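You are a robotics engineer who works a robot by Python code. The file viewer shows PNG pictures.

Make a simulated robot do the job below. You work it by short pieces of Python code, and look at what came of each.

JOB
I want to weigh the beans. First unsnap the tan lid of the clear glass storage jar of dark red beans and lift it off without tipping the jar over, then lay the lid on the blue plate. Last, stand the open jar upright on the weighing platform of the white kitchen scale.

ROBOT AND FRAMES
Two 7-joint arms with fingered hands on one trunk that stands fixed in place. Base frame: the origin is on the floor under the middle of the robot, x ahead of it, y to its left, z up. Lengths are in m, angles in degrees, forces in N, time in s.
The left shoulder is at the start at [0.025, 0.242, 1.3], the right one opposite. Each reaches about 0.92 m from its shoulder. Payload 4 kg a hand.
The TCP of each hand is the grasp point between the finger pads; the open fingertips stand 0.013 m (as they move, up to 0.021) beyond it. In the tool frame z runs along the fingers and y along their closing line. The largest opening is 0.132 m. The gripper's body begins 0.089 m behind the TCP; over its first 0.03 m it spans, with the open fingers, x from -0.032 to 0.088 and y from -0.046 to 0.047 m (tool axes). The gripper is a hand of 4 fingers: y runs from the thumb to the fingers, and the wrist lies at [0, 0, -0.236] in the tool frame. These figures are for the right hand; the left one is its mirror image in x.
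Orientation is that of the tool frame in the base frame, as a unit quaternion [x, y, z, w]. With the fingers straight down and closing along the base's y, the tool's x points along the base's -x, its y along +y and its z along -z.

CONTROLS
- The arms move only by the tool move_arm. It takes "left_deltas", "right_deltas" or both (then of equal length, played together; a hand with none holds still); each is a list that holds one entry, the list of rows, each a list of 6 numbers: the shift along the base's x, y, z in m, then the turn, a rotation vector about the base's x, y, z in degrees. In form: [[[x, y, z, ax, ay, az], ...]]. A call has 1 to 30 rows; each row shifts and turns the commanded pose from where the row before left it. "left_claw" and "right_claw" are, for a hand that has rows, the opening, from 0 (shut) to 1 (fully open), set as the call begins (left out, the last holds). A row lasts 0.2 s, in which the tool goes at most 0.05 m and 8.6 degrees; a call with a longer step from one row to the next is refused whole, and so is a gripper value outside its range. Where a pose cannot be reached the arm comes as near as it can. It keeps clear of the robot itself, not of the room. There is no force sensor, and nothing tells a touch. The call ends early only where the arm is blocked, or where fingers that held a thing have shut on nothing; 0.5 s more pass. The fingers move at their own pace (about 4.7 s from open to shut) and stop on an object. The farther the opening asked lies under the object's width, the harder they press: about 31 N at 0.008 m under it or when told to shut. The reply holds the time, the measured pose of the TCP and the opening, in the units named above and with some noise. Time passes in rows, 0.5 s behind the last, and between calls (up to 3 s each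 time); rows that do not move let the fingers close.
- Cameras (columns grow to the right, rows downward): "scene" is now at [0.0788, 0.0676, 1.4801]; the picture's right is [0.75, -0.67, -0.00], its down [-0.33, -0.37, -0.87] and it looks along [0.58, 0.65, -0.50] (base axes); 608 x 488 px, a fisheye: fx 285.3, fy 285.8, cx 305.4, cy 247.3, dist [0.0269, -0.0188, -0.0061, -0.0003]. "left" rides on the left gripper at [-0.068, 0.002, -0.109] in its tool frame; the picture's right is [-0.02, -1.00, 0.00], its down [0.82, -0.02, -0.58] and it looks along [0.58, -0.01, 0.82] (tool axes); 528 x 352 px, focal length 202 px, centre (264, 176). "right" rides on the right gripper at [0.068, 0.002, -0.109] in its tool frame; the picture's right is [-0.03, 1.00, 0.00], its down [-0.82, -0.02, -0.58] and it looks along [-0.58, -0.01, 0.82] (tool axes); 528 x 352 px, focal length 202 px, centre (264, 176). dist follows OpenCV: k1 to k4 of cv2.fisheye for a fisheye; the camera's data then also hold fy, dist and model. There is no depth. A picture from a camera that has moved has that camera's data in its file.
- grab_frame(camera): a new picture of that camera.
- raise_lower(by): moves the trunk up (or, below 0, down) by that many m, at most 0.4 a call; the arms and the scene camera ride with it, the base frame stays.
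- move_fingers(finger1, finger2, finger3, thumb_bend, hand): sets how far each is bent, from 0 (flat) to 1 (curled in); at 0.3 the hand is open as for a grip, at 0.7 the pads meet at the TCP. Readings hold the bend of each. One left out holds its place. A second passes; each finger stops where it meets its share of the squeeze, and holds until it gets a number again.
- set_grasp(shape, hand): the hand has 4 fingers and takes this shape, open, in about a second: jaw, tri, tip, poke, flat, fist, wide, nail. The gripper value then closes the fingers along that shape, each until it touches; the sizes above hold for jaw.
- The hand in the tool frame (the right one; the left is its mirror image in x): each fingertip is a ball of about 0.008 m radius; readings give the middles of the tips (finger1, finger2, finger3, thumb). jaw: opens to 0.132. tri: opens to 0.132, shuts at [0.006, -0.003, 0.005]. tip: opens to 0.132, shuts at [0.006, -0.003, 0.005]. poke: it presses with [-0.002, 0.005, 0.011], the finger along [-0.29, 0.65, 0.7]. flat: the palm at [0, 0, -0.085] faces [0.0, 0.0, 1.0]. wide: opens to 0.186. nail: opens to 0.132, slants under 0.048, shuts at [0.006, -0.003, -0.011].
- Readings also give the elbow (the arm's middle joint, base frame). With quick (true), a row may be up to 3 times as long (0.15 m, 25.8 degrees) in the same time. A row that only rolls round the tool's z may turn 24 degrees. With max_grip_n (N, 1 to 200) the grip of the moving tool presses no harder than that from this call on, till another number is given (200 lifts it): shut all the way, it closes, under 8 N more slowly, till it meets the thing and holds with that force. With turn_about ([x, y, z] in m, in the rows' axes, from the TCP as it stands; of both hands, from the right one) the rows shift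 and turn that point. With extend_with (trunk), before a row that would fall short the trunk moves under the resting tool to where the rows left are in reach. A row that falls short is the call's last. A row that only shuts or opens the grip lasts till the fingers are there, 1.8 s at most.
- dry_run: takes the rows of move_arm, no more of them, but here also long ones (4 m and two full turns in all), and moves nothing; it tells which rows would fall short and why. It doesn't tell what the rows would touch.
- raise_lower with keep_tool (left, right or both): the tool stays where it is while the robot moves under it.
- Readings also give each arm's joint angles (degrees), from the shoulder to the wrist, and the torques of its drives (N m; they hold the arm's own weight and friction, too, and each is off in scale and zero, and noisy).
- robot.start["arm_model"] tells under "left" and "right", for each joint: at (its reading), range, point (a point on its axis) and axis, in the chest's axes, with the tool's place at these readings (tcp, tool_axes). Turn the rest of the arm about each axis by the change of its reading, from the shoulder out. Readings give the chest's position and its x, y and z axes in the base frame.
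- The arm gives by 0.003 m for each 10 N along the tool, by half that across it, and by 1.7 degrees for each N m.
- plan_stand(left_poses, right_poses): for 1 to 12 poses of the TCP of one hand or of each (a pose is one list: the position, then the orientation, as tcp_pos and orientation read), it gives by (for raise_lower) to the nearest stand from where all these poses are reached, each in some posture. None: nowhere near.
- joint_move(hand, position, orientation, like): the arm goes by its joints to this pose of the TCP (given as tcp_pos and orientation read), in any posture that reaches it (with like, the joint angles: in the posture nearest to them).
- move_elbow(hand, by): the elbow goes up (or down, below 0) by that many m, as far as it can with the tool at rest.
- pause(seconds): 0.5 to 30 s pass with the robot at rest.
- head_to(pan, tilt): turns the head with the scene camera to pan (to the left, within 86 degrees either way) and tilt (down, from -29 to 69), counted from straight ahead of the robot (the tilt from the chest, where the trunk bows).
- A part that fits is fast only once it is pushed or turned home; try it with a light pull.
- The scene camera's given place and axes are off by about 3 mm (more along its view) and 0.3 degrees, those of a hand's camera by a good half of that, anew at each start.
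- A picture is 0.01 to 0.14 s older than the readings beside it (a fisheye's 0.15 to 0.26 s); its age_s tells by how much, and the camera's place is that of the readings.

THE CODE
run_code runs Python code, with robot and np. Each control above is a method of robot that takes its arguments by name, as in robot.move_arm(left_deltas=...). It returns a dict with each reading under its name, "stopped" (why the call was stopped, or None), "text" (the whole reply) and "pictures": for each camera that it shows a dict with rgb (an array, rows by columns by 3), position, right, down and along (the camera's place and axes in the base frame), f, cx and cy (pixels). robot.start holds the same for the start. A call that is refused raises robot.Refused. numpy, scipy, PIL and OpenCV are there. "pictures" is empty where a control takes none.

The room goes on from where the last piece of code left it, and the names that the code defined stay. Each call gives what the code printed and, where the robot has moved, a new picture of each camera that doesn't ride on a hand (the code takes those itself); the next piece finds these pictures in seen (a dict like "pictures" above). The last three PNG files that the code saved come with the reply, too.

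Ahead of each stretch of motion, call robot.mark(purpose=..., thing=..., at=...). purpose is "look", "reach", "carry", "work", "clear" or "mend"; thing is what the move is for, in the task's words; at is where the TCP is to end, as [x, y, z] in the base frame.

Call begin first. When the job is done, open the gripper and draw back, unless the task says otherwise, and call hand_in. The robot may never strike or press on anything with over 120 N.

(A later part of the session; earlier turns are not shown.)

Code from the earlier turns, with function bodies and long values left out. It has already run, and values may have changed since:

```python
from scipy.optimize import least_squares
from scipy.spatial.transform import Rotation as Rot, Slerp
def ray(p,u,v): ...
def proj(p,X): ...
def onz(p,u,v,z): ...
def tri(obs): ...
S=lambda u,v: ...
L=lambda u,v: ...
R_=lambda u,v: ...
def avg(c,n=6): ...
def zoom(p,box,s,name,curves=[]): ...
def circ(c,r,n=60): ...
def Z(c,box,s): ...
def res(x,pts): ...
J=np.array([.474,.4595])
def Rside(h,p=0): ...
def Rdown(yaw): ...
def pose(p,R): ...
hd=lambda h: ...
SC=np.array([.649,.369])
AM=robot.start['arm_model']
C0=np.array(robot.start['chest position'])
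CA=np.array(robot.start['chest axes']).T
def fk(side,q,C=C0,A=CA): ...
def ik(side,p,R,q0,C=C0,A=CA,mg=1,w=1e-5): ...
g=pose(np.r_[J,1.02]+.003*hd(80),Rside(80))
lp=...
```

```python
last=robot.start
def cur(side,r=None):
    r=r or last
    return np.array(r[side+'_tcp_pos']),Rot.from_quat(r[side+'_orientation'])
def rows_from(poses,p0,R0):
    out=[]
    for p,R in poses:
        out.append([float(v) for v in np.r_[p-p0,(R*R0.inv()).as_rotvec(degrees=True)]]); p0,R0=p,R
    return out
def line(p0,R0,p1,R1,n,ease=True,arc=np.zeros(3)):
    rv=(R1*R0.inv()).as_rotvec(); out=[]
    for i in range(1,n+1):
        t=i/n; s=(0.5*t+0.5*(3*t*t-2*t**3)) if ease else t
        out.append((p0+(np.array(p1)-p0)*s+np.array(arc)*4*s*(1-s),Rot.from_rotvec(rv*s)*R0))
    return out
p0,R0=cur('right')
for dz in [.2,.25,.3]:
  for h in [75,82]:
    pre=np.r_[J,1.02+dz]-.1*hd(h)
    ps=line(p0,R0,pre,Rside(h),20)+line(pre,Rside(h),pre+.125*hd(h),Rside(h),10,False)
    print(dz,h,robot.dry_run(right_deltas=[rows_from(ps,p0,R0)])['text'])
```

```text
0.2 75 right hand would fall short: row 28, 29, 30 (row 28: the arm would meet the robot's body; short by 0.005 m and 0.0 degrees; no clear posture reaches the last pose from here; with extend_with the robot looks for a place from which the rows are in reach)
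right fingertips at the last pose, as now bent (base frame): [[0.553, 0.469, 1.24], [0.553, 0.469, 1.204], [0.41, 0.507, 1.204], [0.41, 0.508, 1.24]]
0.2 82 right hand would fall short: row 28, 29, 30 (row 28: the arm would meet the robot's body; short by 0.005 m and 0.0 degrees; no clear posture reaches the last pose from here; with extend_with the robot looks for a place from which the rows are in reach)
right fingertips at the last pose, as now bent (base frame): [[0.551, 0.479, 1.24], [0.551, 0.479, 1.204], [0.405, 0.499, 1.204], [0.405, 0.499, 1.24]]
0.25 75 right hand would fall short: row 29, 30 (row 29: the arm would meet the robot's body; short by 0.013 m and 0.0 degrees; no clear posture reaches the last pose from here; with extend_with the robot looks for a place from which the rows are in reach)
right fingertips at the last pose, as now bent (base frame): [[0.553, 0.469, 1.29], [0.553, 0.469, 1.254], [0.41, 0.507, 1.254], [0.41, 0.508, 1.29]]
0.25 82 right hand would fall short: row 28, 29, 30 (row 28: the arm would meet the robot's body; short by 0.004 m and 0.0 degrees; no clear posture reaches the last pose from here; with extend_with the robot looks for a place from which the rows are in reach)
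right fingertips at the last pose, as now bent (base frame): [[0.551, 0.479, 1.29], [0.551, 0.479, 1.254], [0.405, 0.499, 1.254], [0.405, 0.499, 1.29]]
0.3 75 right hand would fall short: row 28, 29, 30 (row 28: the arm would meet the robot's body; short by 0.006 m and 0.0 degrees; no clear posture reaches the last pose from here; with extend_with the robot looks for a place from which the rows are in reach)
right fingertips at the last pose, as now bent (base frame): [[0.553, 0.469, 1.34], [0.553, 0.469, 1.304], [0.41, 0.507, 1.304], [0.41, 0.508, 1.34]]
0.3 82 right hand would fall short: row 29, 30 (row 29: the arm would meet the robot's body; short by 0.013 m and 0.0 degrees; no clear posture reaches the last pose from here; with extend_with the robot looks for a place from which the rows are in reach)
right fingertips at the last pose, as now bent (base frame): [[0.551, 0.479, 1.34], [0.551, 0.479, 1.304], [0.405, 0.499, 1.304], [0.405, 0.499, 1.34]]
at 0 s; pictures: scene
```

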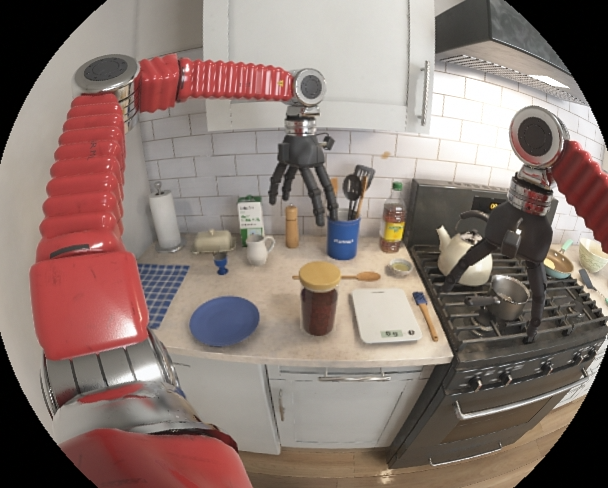

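```python
import re
def first_short(t):
    m=re.search(r'fall short: row (\d+)',t); return int(m.group(1)) if m else None
for dz in [.18,.22,.25,.28]:
  out=[]
  for h in [72,76,79,82]:
    pre=np.r_[J,1.02+dz]-.1*hd(h)
    ds=np.arange(-.012,.0121,.002)
    ps=line(p0,R0,pre,Rside(h),12)+[(np.r_[J,1.02+dz]+d*hd(h),Rside(h)) for d in ds]
    t=robot.dry_run(right_deltas=[rows_from(ps,p0,R0)])['text']; k=first_short(t)
    sb=float(re.search(r'short by ([\d.]+)',t).group(1)) if k else 0
    out.append((h,round(ds[k-13]-sb,3) if k else 'ok'))
  print(dz,out)
for dz in [.22,.25,.28]:
  for h2 in [45,52,58,64]:
    h=79
    pre=np.r_[J,1.02+dz]-.1*hd(h); G=np.r_[J,1.02+dz]-.004*hd(h); E=np.r_[SC,1.06+dz]-.004*hd(h2)
    ps=line(p0,R0,pre,Rside(h),12)+[(G,Rside(h)),(G+[0,-.003,.04],Rside(h))]+line(G+[0,-.003,.04],Rside(h),E,Rside(h2),10,False)+[(E-[0,0,.025],Rside(h2))]
    print(dz,h2,robot.dry_run(right_deltas=[rows_from(ps,p0,R0)])['text'].split('\n')[0][:170])
```

```text
0.18 [(72, np.float64(-0.004)), (76, np.float64(-0.003)), (79, np.float64(-0.004)), (82, np.float64(-0.01))]
0.22 [(72, np.float64(-0.004)), (76, np.float64(0.0)), (79, np.float64(-0.002)), (82, np.float64(-0.004))]
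0.25 [(72, np.float64(-0.004)), (76, np.float64(0.0)), (79, np.float64(0.0)), (82, np.float64(-0.002))]
0.28 [(72, np.float64(-0.008)), (76, np.float64(0.0)), (79, np.float64(0.001)), (82, np.float64(0.0))]
0.22 45 right hand would fall short: row 21, 22, 23, 24, 25 (row 21: the arm would meet the robot's body; short by 0.004 m and 1.0 degrees; another posture of the arm reaches the
0.22 52 every row is in reach
0.22 58 every row is in reach
0.22 64 every row is in reach
0.25 45 every row is in reach
0.25 52 every row is in reach
0.25 58 every row is in reach
0.25 64 every row is in reach
0.28 45 every row is in reach
0.28 52 every row is in reach
0.28 58 every row is in reach
0.28 64 every row is in reach
at 0 s; pictures: scene
```

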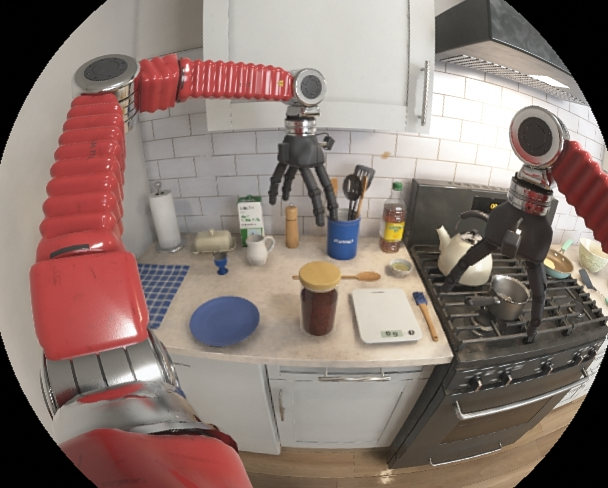

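```python
H=78; DZ=.25
pl,Rl=cur('left'); pr,Rr=cur('right')
LA=np.r_[J,1.16]; RA=np.r_[J,1.02+DZ]-.13*hd(H)
n=21
lps=line(pl,Rl,LA,Rdown(H),n); rps=line(pr,Rr,RA,Rside(H),n)
lr=rows_from(lps,pl,Rl); rr=rows_from(rps,pr,Rr)
print(np.linalg.norm(np.array(rr)[:,3:],axis=1).max())
print(robot.dry_run(left_deltas=[lr],right_deltas=[rr])['text'])
def cloud(side,p,R):
    g=np.array([[x,y,z] for x in(-.035,0,.035) for y in(-.082,-.04,0,.04,.082) for z in np.linspace(-.138,.013,7)]+[[.088,y,z] for y in(-.03,.03) for z in(-.089,-.13)]+[[x,y,-.236] for x in(-.04,.04) for y in(-.04,.04)])
    if side=='left': g=g*[-1,1,1]
    return p+R.apply(g)
from scipy.spatial.distance import cdist
print([round(cdist(cloud('left',*a),cloud('right',*b)).min(),3) for a,b in zip(lps,rps)])
ps=line(pl,Rl,LA,Rdown(H),8)+line(LA,Rdown(H),LA+[0,0,DZ],Rdown(H),6)+line(LA+[0,0,DZ],Rdown(H),[.2815,.635,.945+DZ],Rdown(H),8)
print(robot.dry_run(left_deltas=[rows_from(ps,pl,Rl)])['text'])
```

```text
7.56604180979053
every row is in reach
left fingertips at the last pose, as now bent (base frame): [[0.404, 0.493, 1.157], [0.397, 0.457, 1.157], [0.542, 0.427, 1.157], [0.549, 0.462, 1.157]]
right fingertips at the last pose, as now bent (base frame): [[0.52, 0.322, 1.29], [0.52, 0.322, 1.254], [0.376, 0.352, 1.254], [0.376, 0.352, 1.29]]
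[np.float64(0.224), np.float64(0.211), np.float64(0.198), np.float64(0.184), np.float64(0.169), np.float64(0.156), np.float64(0.142), np.float64(0.13), np.float64(0.119), np.float64(0.11), np.float64(0.102), np.float64(0.096), np.float64(0.091), np.float64(0.088), np.float64(0.086), np.float64(0.084), np.float64(0.082), np.float64(0.082), np.float64(0.082), np.float64(0.082), np.float64(0.082)]
every row is in reach
left fingertips at the last pose, as now bent (base frame): [[0.212, 0.668, 1.191], [0.205, 0.633, 1.191], [0.349, 0.602, 1.191], [0.357, 0.638, 1.191]]
at 0 s; pictures: scene
```

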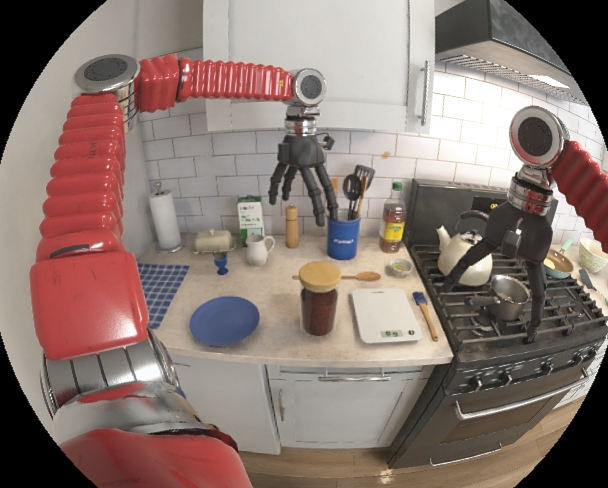

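```python
def show(r,keys=('tcp_pos','orientation','finger_gap','joint angles','joint torques','elbow'),sides=('left','right')):
    global last; last=r
    print('t',r['time_s'],'stopped',r['stopped'])
    for s in sides:
        for k in keys: print(s,k,r[s+'_'+k])
    print('chest',r['chest position'],r['chest axes'][0])
robot.mark(purpose='reach',thing='glass jar of beans and its tan lid',at=[float(v) for v in RA])
r=robot.move_arm(left_deltas=[lr],right_deltas=[rr]); show(r)
P1={c:avg(c,3) for c in ['left','right']}
zoom(P1['left'],(0,0,528,352),2,'l.png',[circ([*J,1.093],.0495)])
zoom(P1['right'],(0,0,528,352),2,'r.png',[circ([*J,1.093],.0495)])
```

```text
t 5.3 stopped None
left tcp_pos [0.4738, 0.4609, 1.1615]
left orientation [-0.63, 0.776, 0.001, -0.002]
left finger_gap 0.132
left joint angles [-25.9, 134.1, 9.4, 94.3, -49.9, 67.4, -1.5]
left joint torques [14.15, 10.43, 4.85, -3.98, 0.05, -0.01, 0.09]
left elbow [0.1641, 0.4956, 1.5097]
right tcp_pos [0.4468, 0.3318, 1.272]
right orientation [0.552, 0.444, 0.548, -0.445]
right finger_gap 0.1318
right joint angles [56.7, -6.5, -58.2, 94.8, 48.5, -32.4, 93.3]
right joint torques [18.69, -7.53, 7.56, 5.01, 0.1, 0.7, -0.34]
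right elbow [0.3229, -0.1777, 1.1176]
chest [0.0064, 0.0, 1.2985] [0.9998, 0.0002, -0.021]
at 5 s; pictures: scene, l.png, r.png
```

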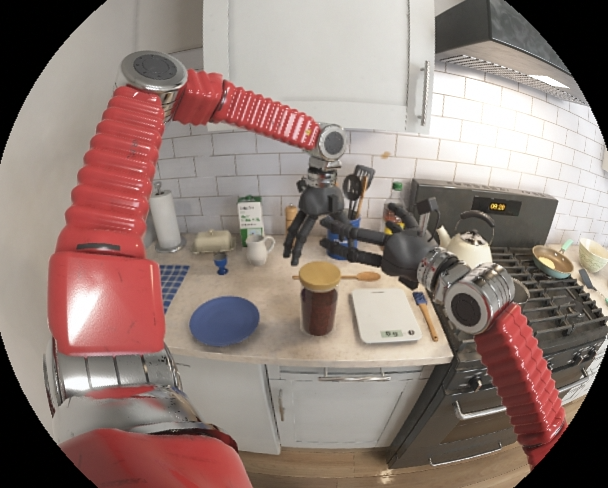

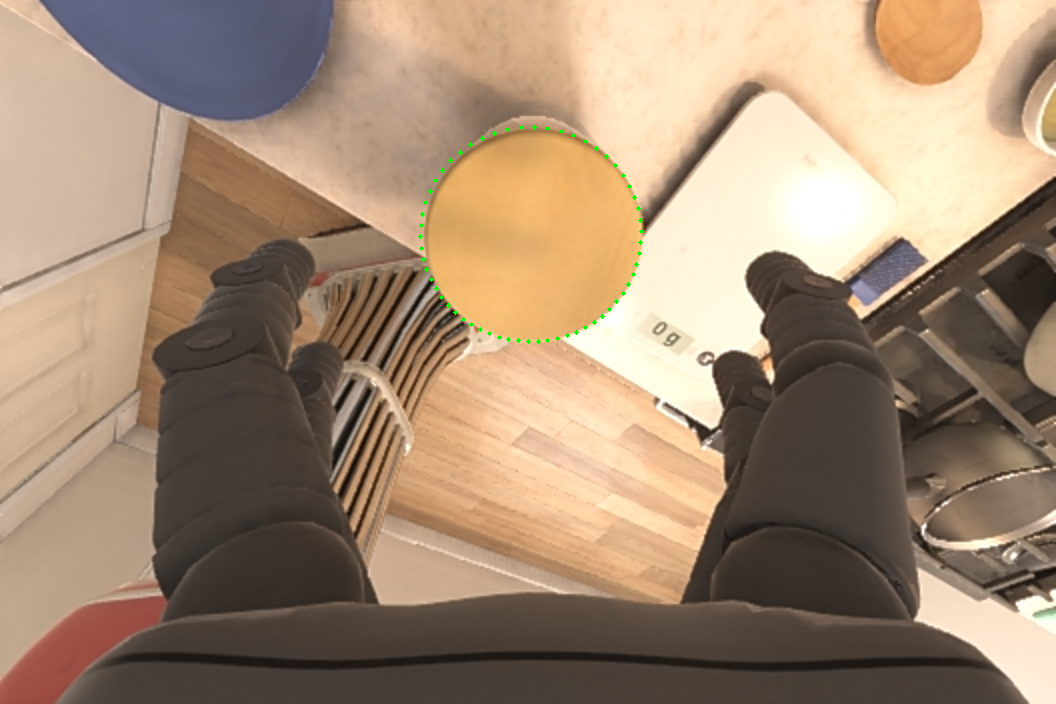

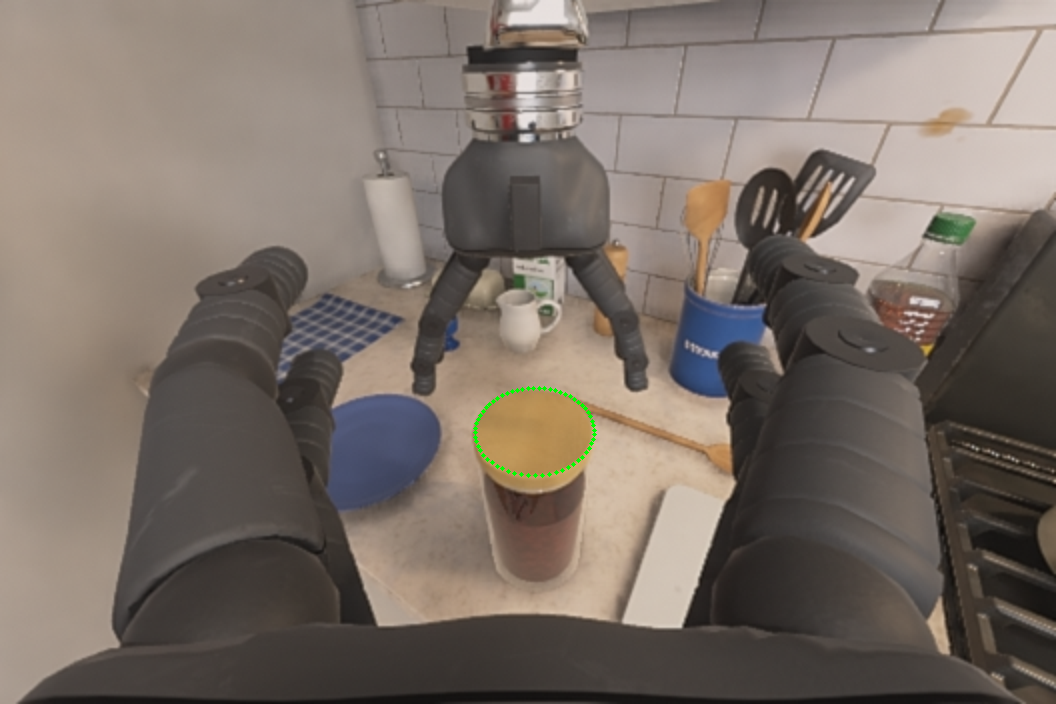

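```python
robot.mark(purpose='reach',thing='glass jar of beans',at=[float(v) for v in RA-[0,0,DZ]])
r=robot.raise_lower(by=-DZ,keep_tool='left'); show(r)
P2={c:avg(c,3) for c in ['left','right']}
zoom(P2['right'],(0,0,528,352),3,'r.png',[circ([*J,1.093],.0495),circ([*J,1.080],.0495),circ([*J,.915],.048)])
```

```text
t 9.7 stopped None
left tcp_pos [0.473, 0.4603, 1.1626]
left orientation [-0.631, 0.776, 0.0, -0.001]
left finger_gap 0.132
left joint angles [-1.8, 142.4, 15.8, 73.7, -39.9, 100.4, -9.8]
left joint torques [11.14, 10.73, 3.79, -4.49, 0.0, -0.16, 0.14]
left elbow [0.1547, 0.4512, 1.3211]
right tcp_pos [0.4471, 0.3321, 1.023]
right orientation [0.55, 0.445, 0.549, -0.445]
right finger_gap 0.1318
right joint angles [60.1, -9.0, -56.5, 101.9, 40.1, -39.1, 96.4]
right joint torques [16.41, -7.67, 6.72, 5.03, 0.19, 0.86, -0.4]
right elbow [0.3413, -0.1642, 0.8336]
chest [0.0476, -0.0003, 1.0478] [0.9838, 0.0, -0.1795]
at 10 s; pictures: scene, r.png
```

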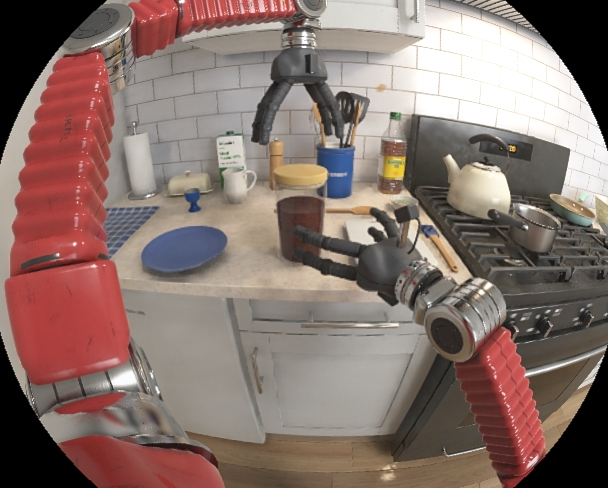

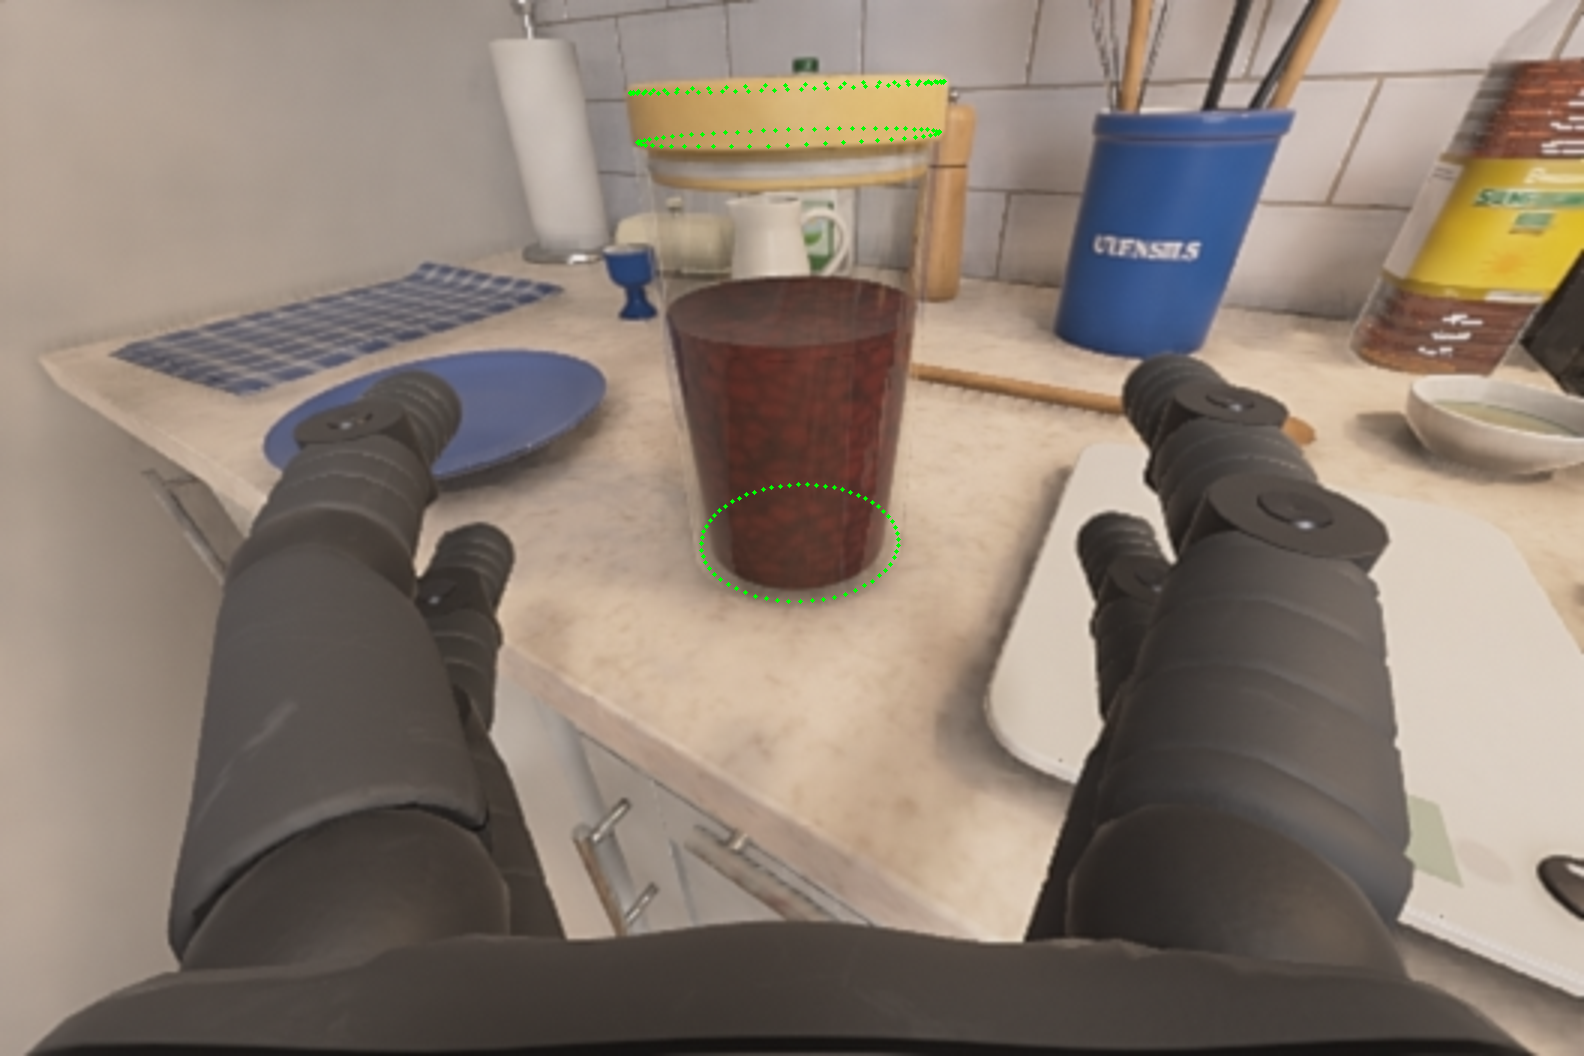

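```python
P2['scene']=avg('scene',4)
p0,R0=cur('right')
for z in [1.0,1.01,1.02,1.03]:
  out=[]
  for h in [74,78,81,84,87]:
    pre=np.r_[J,z]-.05*hd(h)
    ds=np.arange(-.012,.0201,.002)
    ps=line(p0,R0,pre,Rside(h),4)+[(np.r_[J,z]+d*hd(h),Rside(h)) for d in ds]
    t=robot.dry_run(right_deltas=[rows_from(ps,p0,R0)])['text']; k=first_short(t)
    sb=float(re.search(r'short by ([\d.]+)',t).group(1)) if k else 0
    out.append((h,float(round(ds[k-5]-sb,3)) if k else 'ok'))
  print(z,out)
# refine the lid
def pk(p,s): return lambda u,v:(p,u/s-.5,v/s-.5)
a=pk(P2['right'],3)
for q in [(627,92),(948,82),(635,148),(944,135),(650,170),(935,160),(690,530),(905,520)]:
    d=ray(*a(*q)); n=np.array([-d[1],d[0]])/np.hypot(*d[:2]); print(q,((P2['right']['position'][:2]-J)@n).round(4))
zoom(P2['left'],(190,40,340,190),7,'l.png',[circ([*J,1.094],.05)])
zoom(P2['right'],(190,10,340,110),9,'r.png',[circ([*J,1.095],.05),circ([*J,1.079],.05),circ([*J,1.069],.044)])
```

```text
1.0 [(74, 'ok'), (78, 'ok'), (81, 'ok'), (84, 'ok'), (87, 'ok')]
1.01 [(74, 'ok'), (78, 'ok'), (81, 'ok'), (84, 'ok'), (87, 'ok')]
1.02 [(74, 'ok'), (78, 'ok'), (81, 'ok'), (84, 'ok'), (87, 'ok')]
1.03 [(74, 'ok'), (78, 'ok'), (81, 'ok'), (84, 'ok'), (87, 'ok')]
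(627, 92) 0.0504
(948, 82) -0.0505
(635, 148) 0.0506
(944, 135) -0.0509
(650, 170) 0.0468
(935, 160) -0.0488
(690, 530) 0.0521
(905, 520) -0.0501
at 10 s; pictures: scene, l.png, r.png
```

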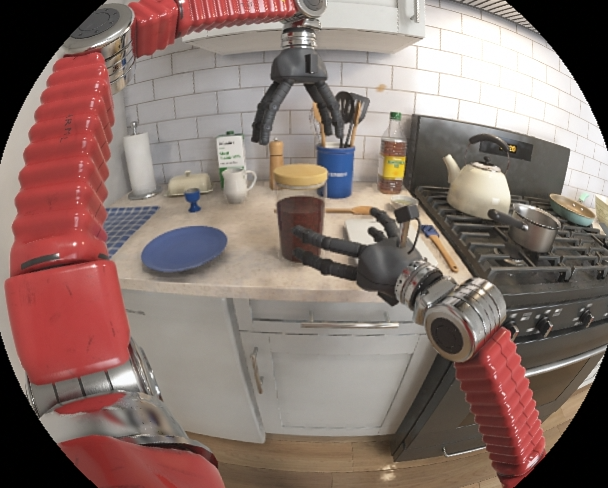

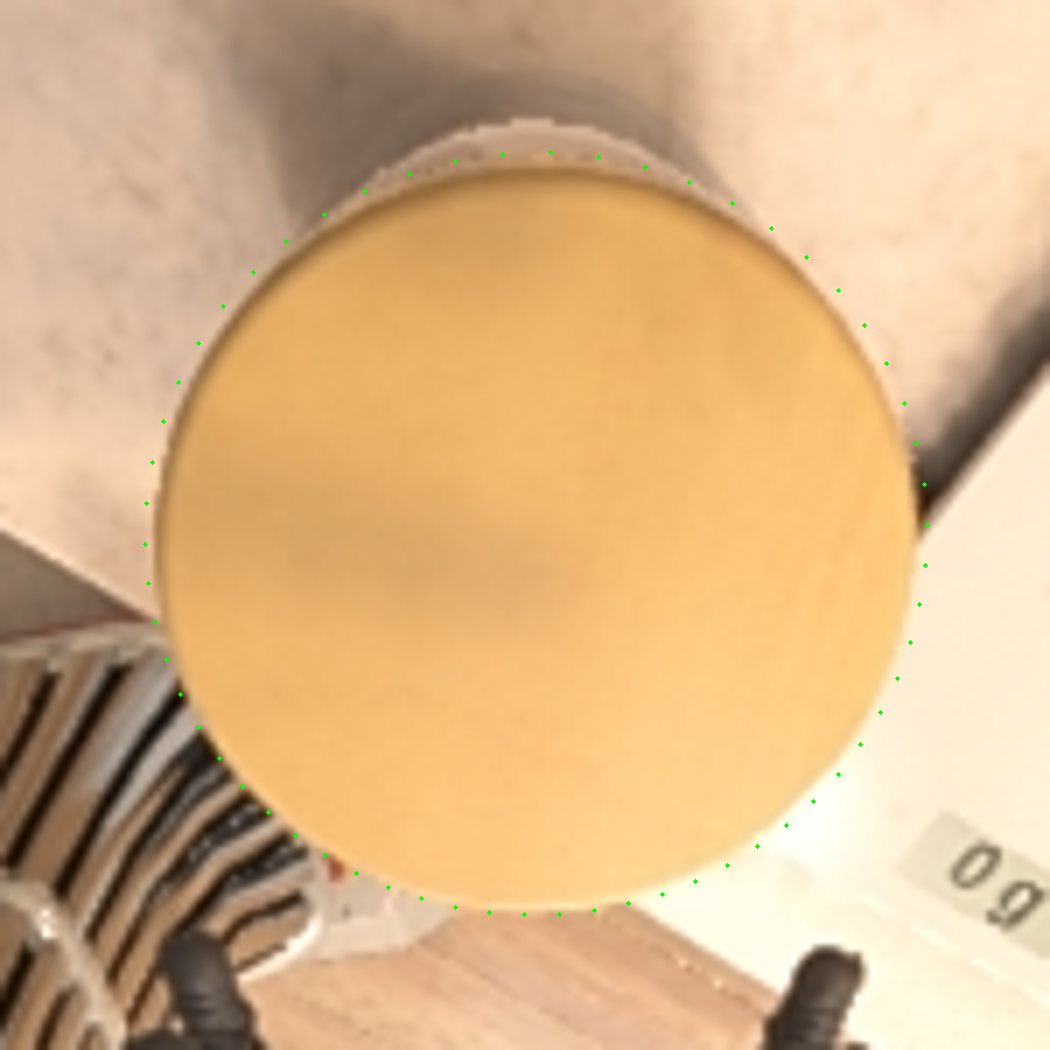

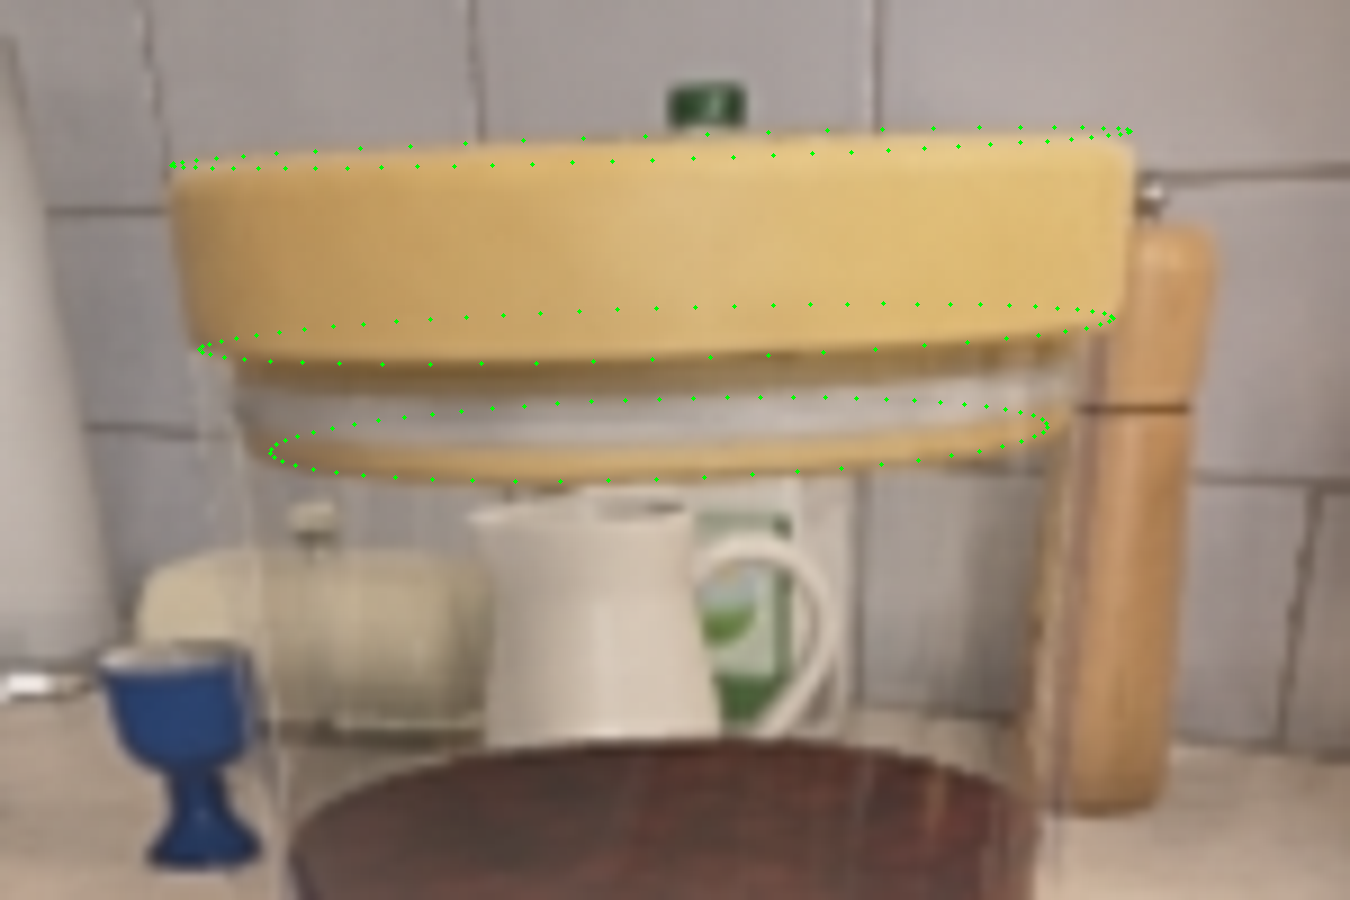

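```python
J=np.array([.4738,.4587])
G=np.r_[J,1.01]+.003*hd(H)
pl,Rl=cur('left'); pr,Rr=cur('right')
LG=np.r_[J,1.095]
rr=rows_from(line(pr,Rr,G,Rside(H),8),pr,Rr); lr=rows_from(line(pl,Rl,LG,Rdown(H),8),pl,Rl)
t=robot.dry_run(left_deltas=[lr],right_deltas=[rr])['text']; print(t)
if t.startswith('every row'):
    robot.mark(purpose='reach',thing='glass jar of beans and its tan lid',at=[float(v) for v in G])
    r=robot.move_arm(left_deltas=[lr],right_deltas=[rr],left_claw=.85,right_claw=.92); show(r,keys=('tcp_pos','orientation','finger_gap','fingertips','joint angles','joint torques','elbow'))
    P3={c:avg(c,3) for c in ['left','right']}
    zoom(P3['left'],(0,0,528,352),2,'l.png',[circ([*J,1.093],.0495)])
    zoom(P3['right'],(0,0,528,352),2,'r.png',[circ([*J,1.079],.0495)])
```

```text
every row is in reach
left fingertips at the last pose, as now bent (base frame): [[0.405, 0.492, 1.089], [0.398, 0.457, 1.089], [0.542, 0.425, 1.089], [0.55, 0.46, 1.089]]
right fingertips at the last pose, as now bent (base frame): [[0.548, 0.451, 1.027], [0.548, 0.451, 0.991], [0.403, 0.482, 0.991], [0.403, 0.482, 1.027]]
t 12.5 stopped None
left tcp_pos [0.4744, 0.4577, 1.0941]
left orientation [-0.631, 0.776, 0.0, -0.001]
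left finger_gap 0.1118
left fingertips [[-0.0183, 0.0648, 0.0054], [0.0182, 0.0636, 0.005], [0.0184, -0.0637, 0.0048], [-0.0181, -0.0645, 0.0062]]
left joint angles [-1.7, 135.7, 16.5, 85.2, -45.6, 93.2, -3.6]
left joint torques [12.1, 11.44, 5.14, -4.85, 0.05, 0.03, 0.09]
left elbow [0.1494, 0.4819, 1.2944]
right tcp_pos [0.4731, 0.4624, 1.0074]
right orientation [0.551, 0.444, 0.549, -0.445]
right finger_gap 0.1201
right fingertips [[0.0183, 0.068, 0.0044], [-0.0173, 0.0693, 0.0056], [-0.0178, -0.0686, 0.0057], [0.0179, -0.0693, 0.0052]]
right joint angles [82.7, -20.9, -76.7, 69.5, 32.5, -14.3, 124.0]
right joint torques [17.9, -5.7, 9.26, 4.05, 0.02, 0.52, -0.38]
right elbow [0.3742, -0.0866, 0.9549]
chest [0.0478, -0.0001, 1.0475] [0.9837, -0.0001, -0.18]
at 13 s; pictures: scene, l.png, r.png
```

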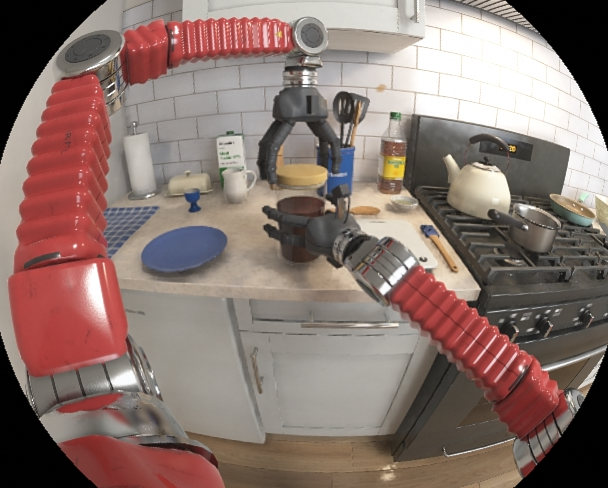

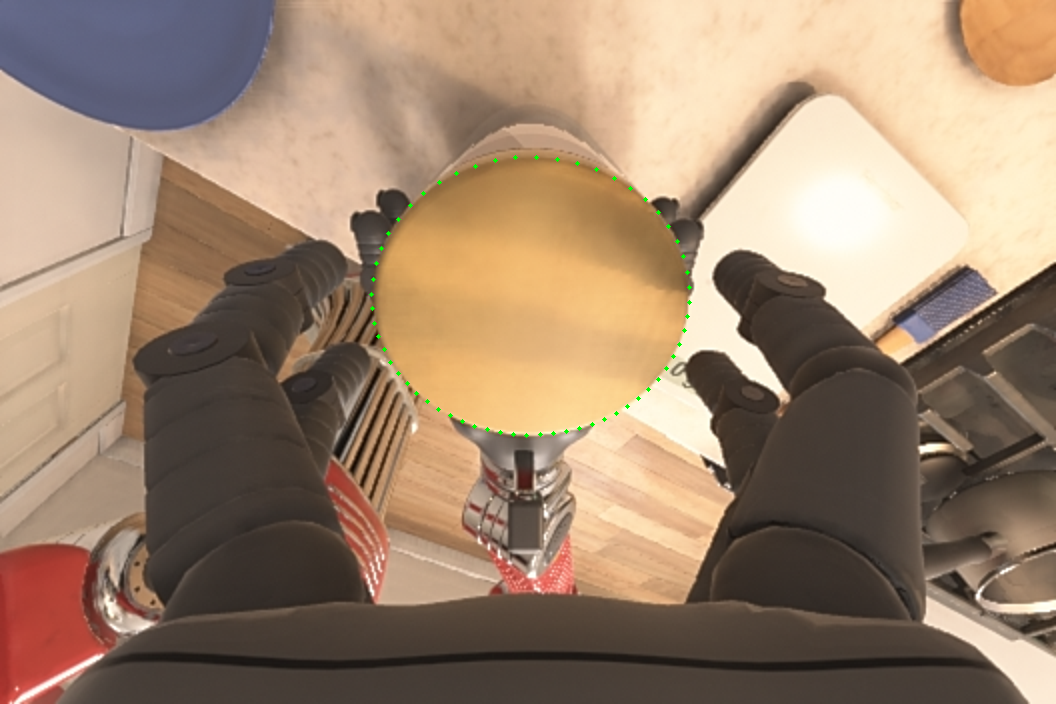

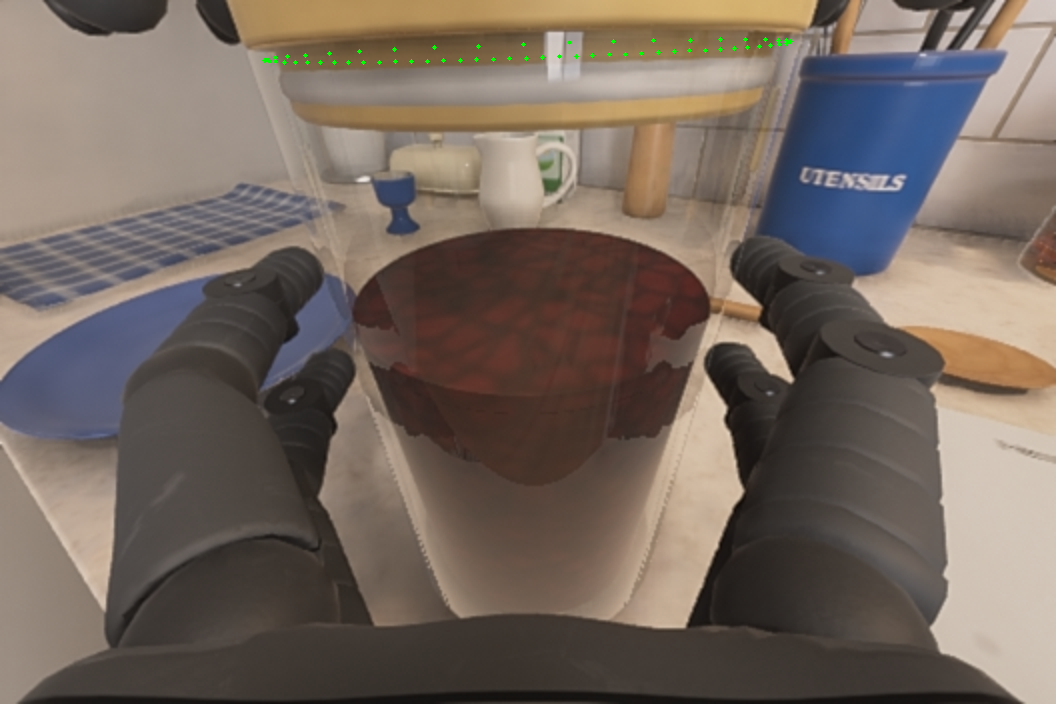

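```python
K=('tcp_pos','orientation','finger_gap','fingertips','joint torques')
z6=[0.]*6
robot.mark(purpose='reach',thing='glass jar of beans',at=[float(v) for v in G])
r=robot.move_arm(left_deltas=[[[0,0,-.0035,0,0,0]]+[z6]*4],right_deltas=[[z6]*5],right_claw=0.); show(r,K)
robot.mark(purpose='reach',thing='tan lid',at=[float(v) for v in LG-[0,0,.0035]])
r=robot.move_arm(left_deltas=[[z6]],left_claw=0.); show(r,K)
rg=r
P4={c:avg(c,3) for c in ['left','right']}
zoom(P4['left'],(0,0,528,352),2,'l.png')
zoom(P4['right'],(0,0,528,352),2,'r.png')
```

```text
t 14.0 stopped None
left tcp_pos [0.4723, 0.458, 1.0898]
left orientation [-0.631, 0.776, 0.0, -0.001]
left finger_gap 0.1118
left fingertips [[-0.0183, 0.0648, 0.0054], [0.0182, 0.0636, 0.005], [0.0184, -0.0637, 0.0048], [-0.0181, -0.0645, 0.0062]]
left joint torques [11.73, 11.86, 5.08, -4.42, 0.0, -0.05, 0.13]
right tcp_pos [0.4741, 0.4613, 1.0084]
right orientation [0.552, 0.443, 0.55, -0.444]
right finger_gap 0.0956
right fingertips [[0.0182, 0.0564, 0.0052], [-0.0179, 0.0558, 0.005], [-0.0185, -0.0546, 0.0049], [0.0174, -0.0553, 0.0053]]
right joint torques [18.12, -6.16, 9.46, 3.55, -0.02, 0.51, -0.35]
chest [0.0477, -0.0003, 1.0475] [0.9837, -0.0001, -0.1799]
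t 15.9 stopped None
left tcp_pos [0.4722, 0.458, 1.0896]
left orientation [-0.629, 0.777, 0.0, 0.0]
left finger_gap 0.0826
left fingertips [[-0.0183, 0.0513, 0.005], [0.0182, 0.05, 0.0047], [0.0179, -0.0503, 0.0054], [-0.0188, -0.0496, 0.0047]]
left joint torques [11.64, 11.48, 5.1, -4.92, -0.17, -0.28, 0.16]
right tcp_pos [0.4743, 0.4614, 1.0085]
right orientation [0.551, 0.444, 0.549, -0.445]
right finger_gap 0.088
right fingertips [[0.0181, 0.0529, 0.0051], [-0.018, 0.0528, 0.0054], [-0.017, -0.0525, 0.0053], [0.0175, -0.0523, 0.0053]]
right joint torques [19.74, -4.93, 9.82, 3.67, 0.05, 0.94, -0.31]
chest [0.0478, -0.0001, 1.0474] [0.9837, -0.0001, -0.18]
at 16 s; pictures: scene, l.png, r.png
```

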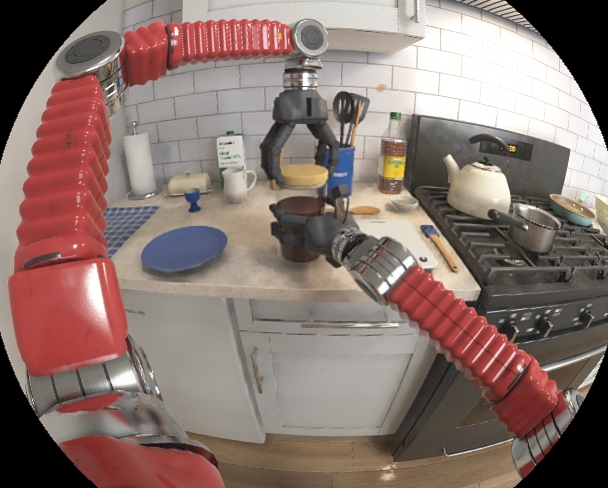

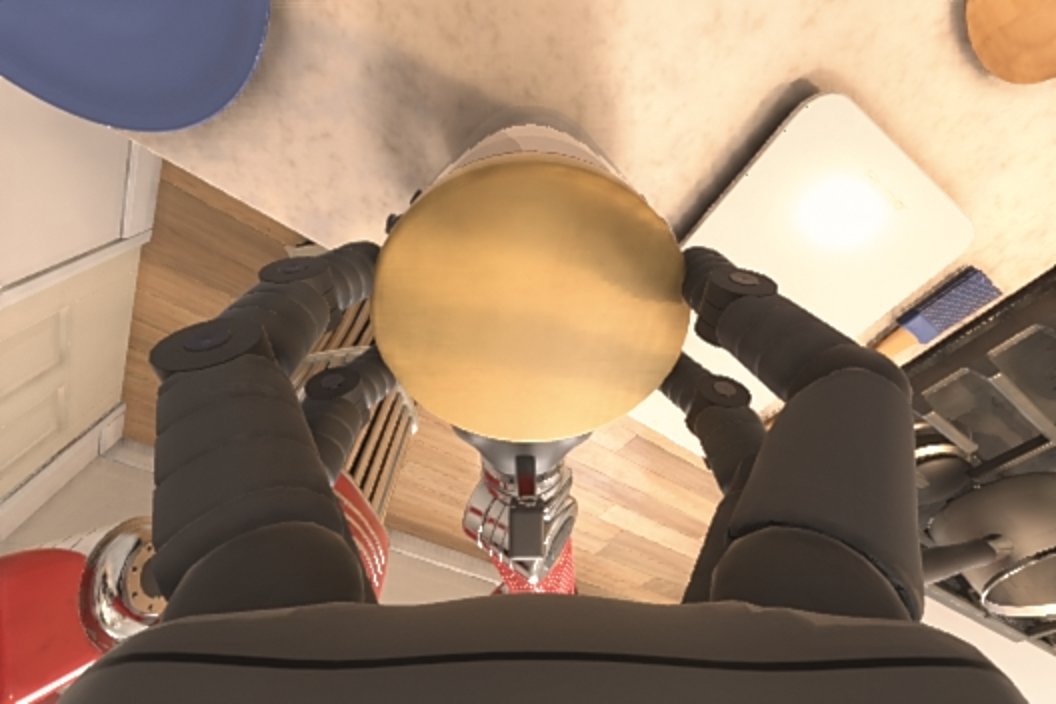

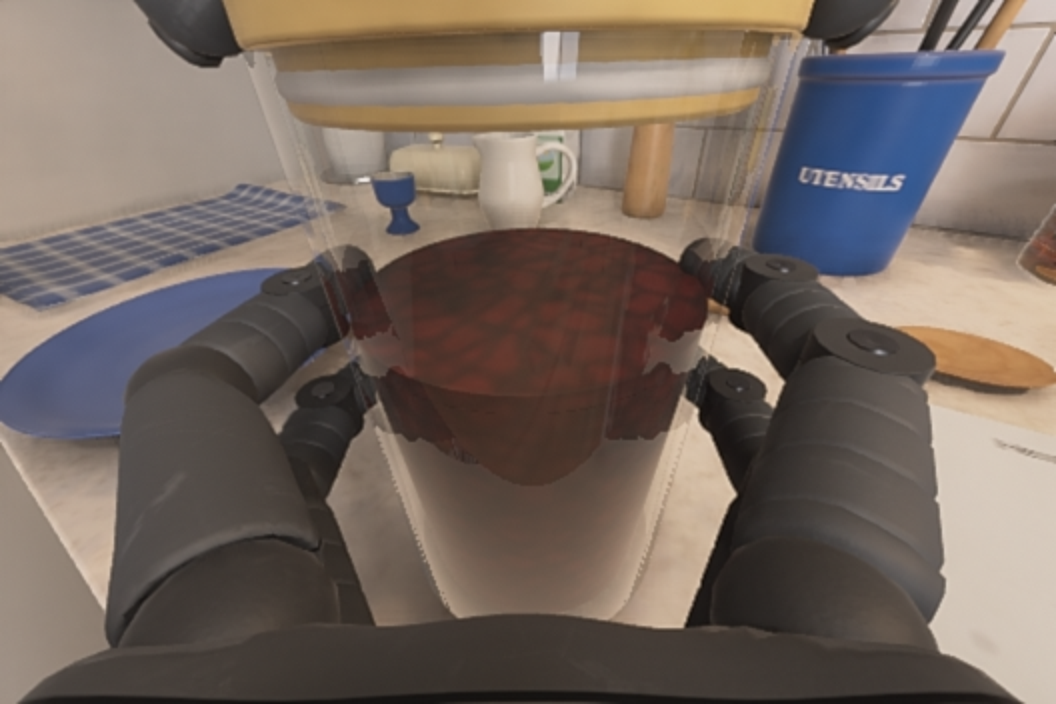

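```python
robot.mark(purpose='work',thing='tan lid',at=[float(J[0]),float(J[1]),1.118])
r=robot.move_arm(left_deltas=[[[0,0,d,0,0,0] for d in [.002,.002,.003,.003,.003,.003,.003,.004,.004]]]); show(r,K)
P5={c:avg(c,3) for c in ['left','right','scene']}
zoom(P5['left'],(0,0,528,352),2,'l.png')
zoom(P5['right'],(0,0,528,352),2,'r.png')
zoom(P5['scene'],(230,120,390,290),6,'s.png')
```

```text
t 18.1 stopped None
left tcp_pos [0.4742, 0.4586, 1.1176]
left orientation [-0.63, 0.777, 0.0, -0.001]
left finger_gap 0.0825
left fingertips [[-0.0183, 0.0513, 0.005], [0.0182, 0.05, 0.0047], [0.0179, -0.0503, 0.0054], [-0.0188, -0.0496, 0.0047]]
left joint torques [11.53, 11.82, 4.91, -4.51, 0.02, -0.09, 0.12]
right tcp_pos [0.4744, 0.4613, 1.0085]
right orientation [0.551, 0.444, 0.549, -0.445]
right finger_gap 0.088
right fingertips [[0.0181, 0.0529, 0.0051], [-0.018, 0.0528, 0.0054], [-0.017, -0.0525, 0.0053], [0.0175, -0.0523, 0.0053]]
right joint torques [18.74, -5.4, 10.74, 3.42, -0.17, 0.61, -0.32]
chest [0.048, -0.0001, 1.0474] [0.9836, -0.0001, -0.1802]
at 18 s; pictures: scene, l.png, r.png, s.png
```

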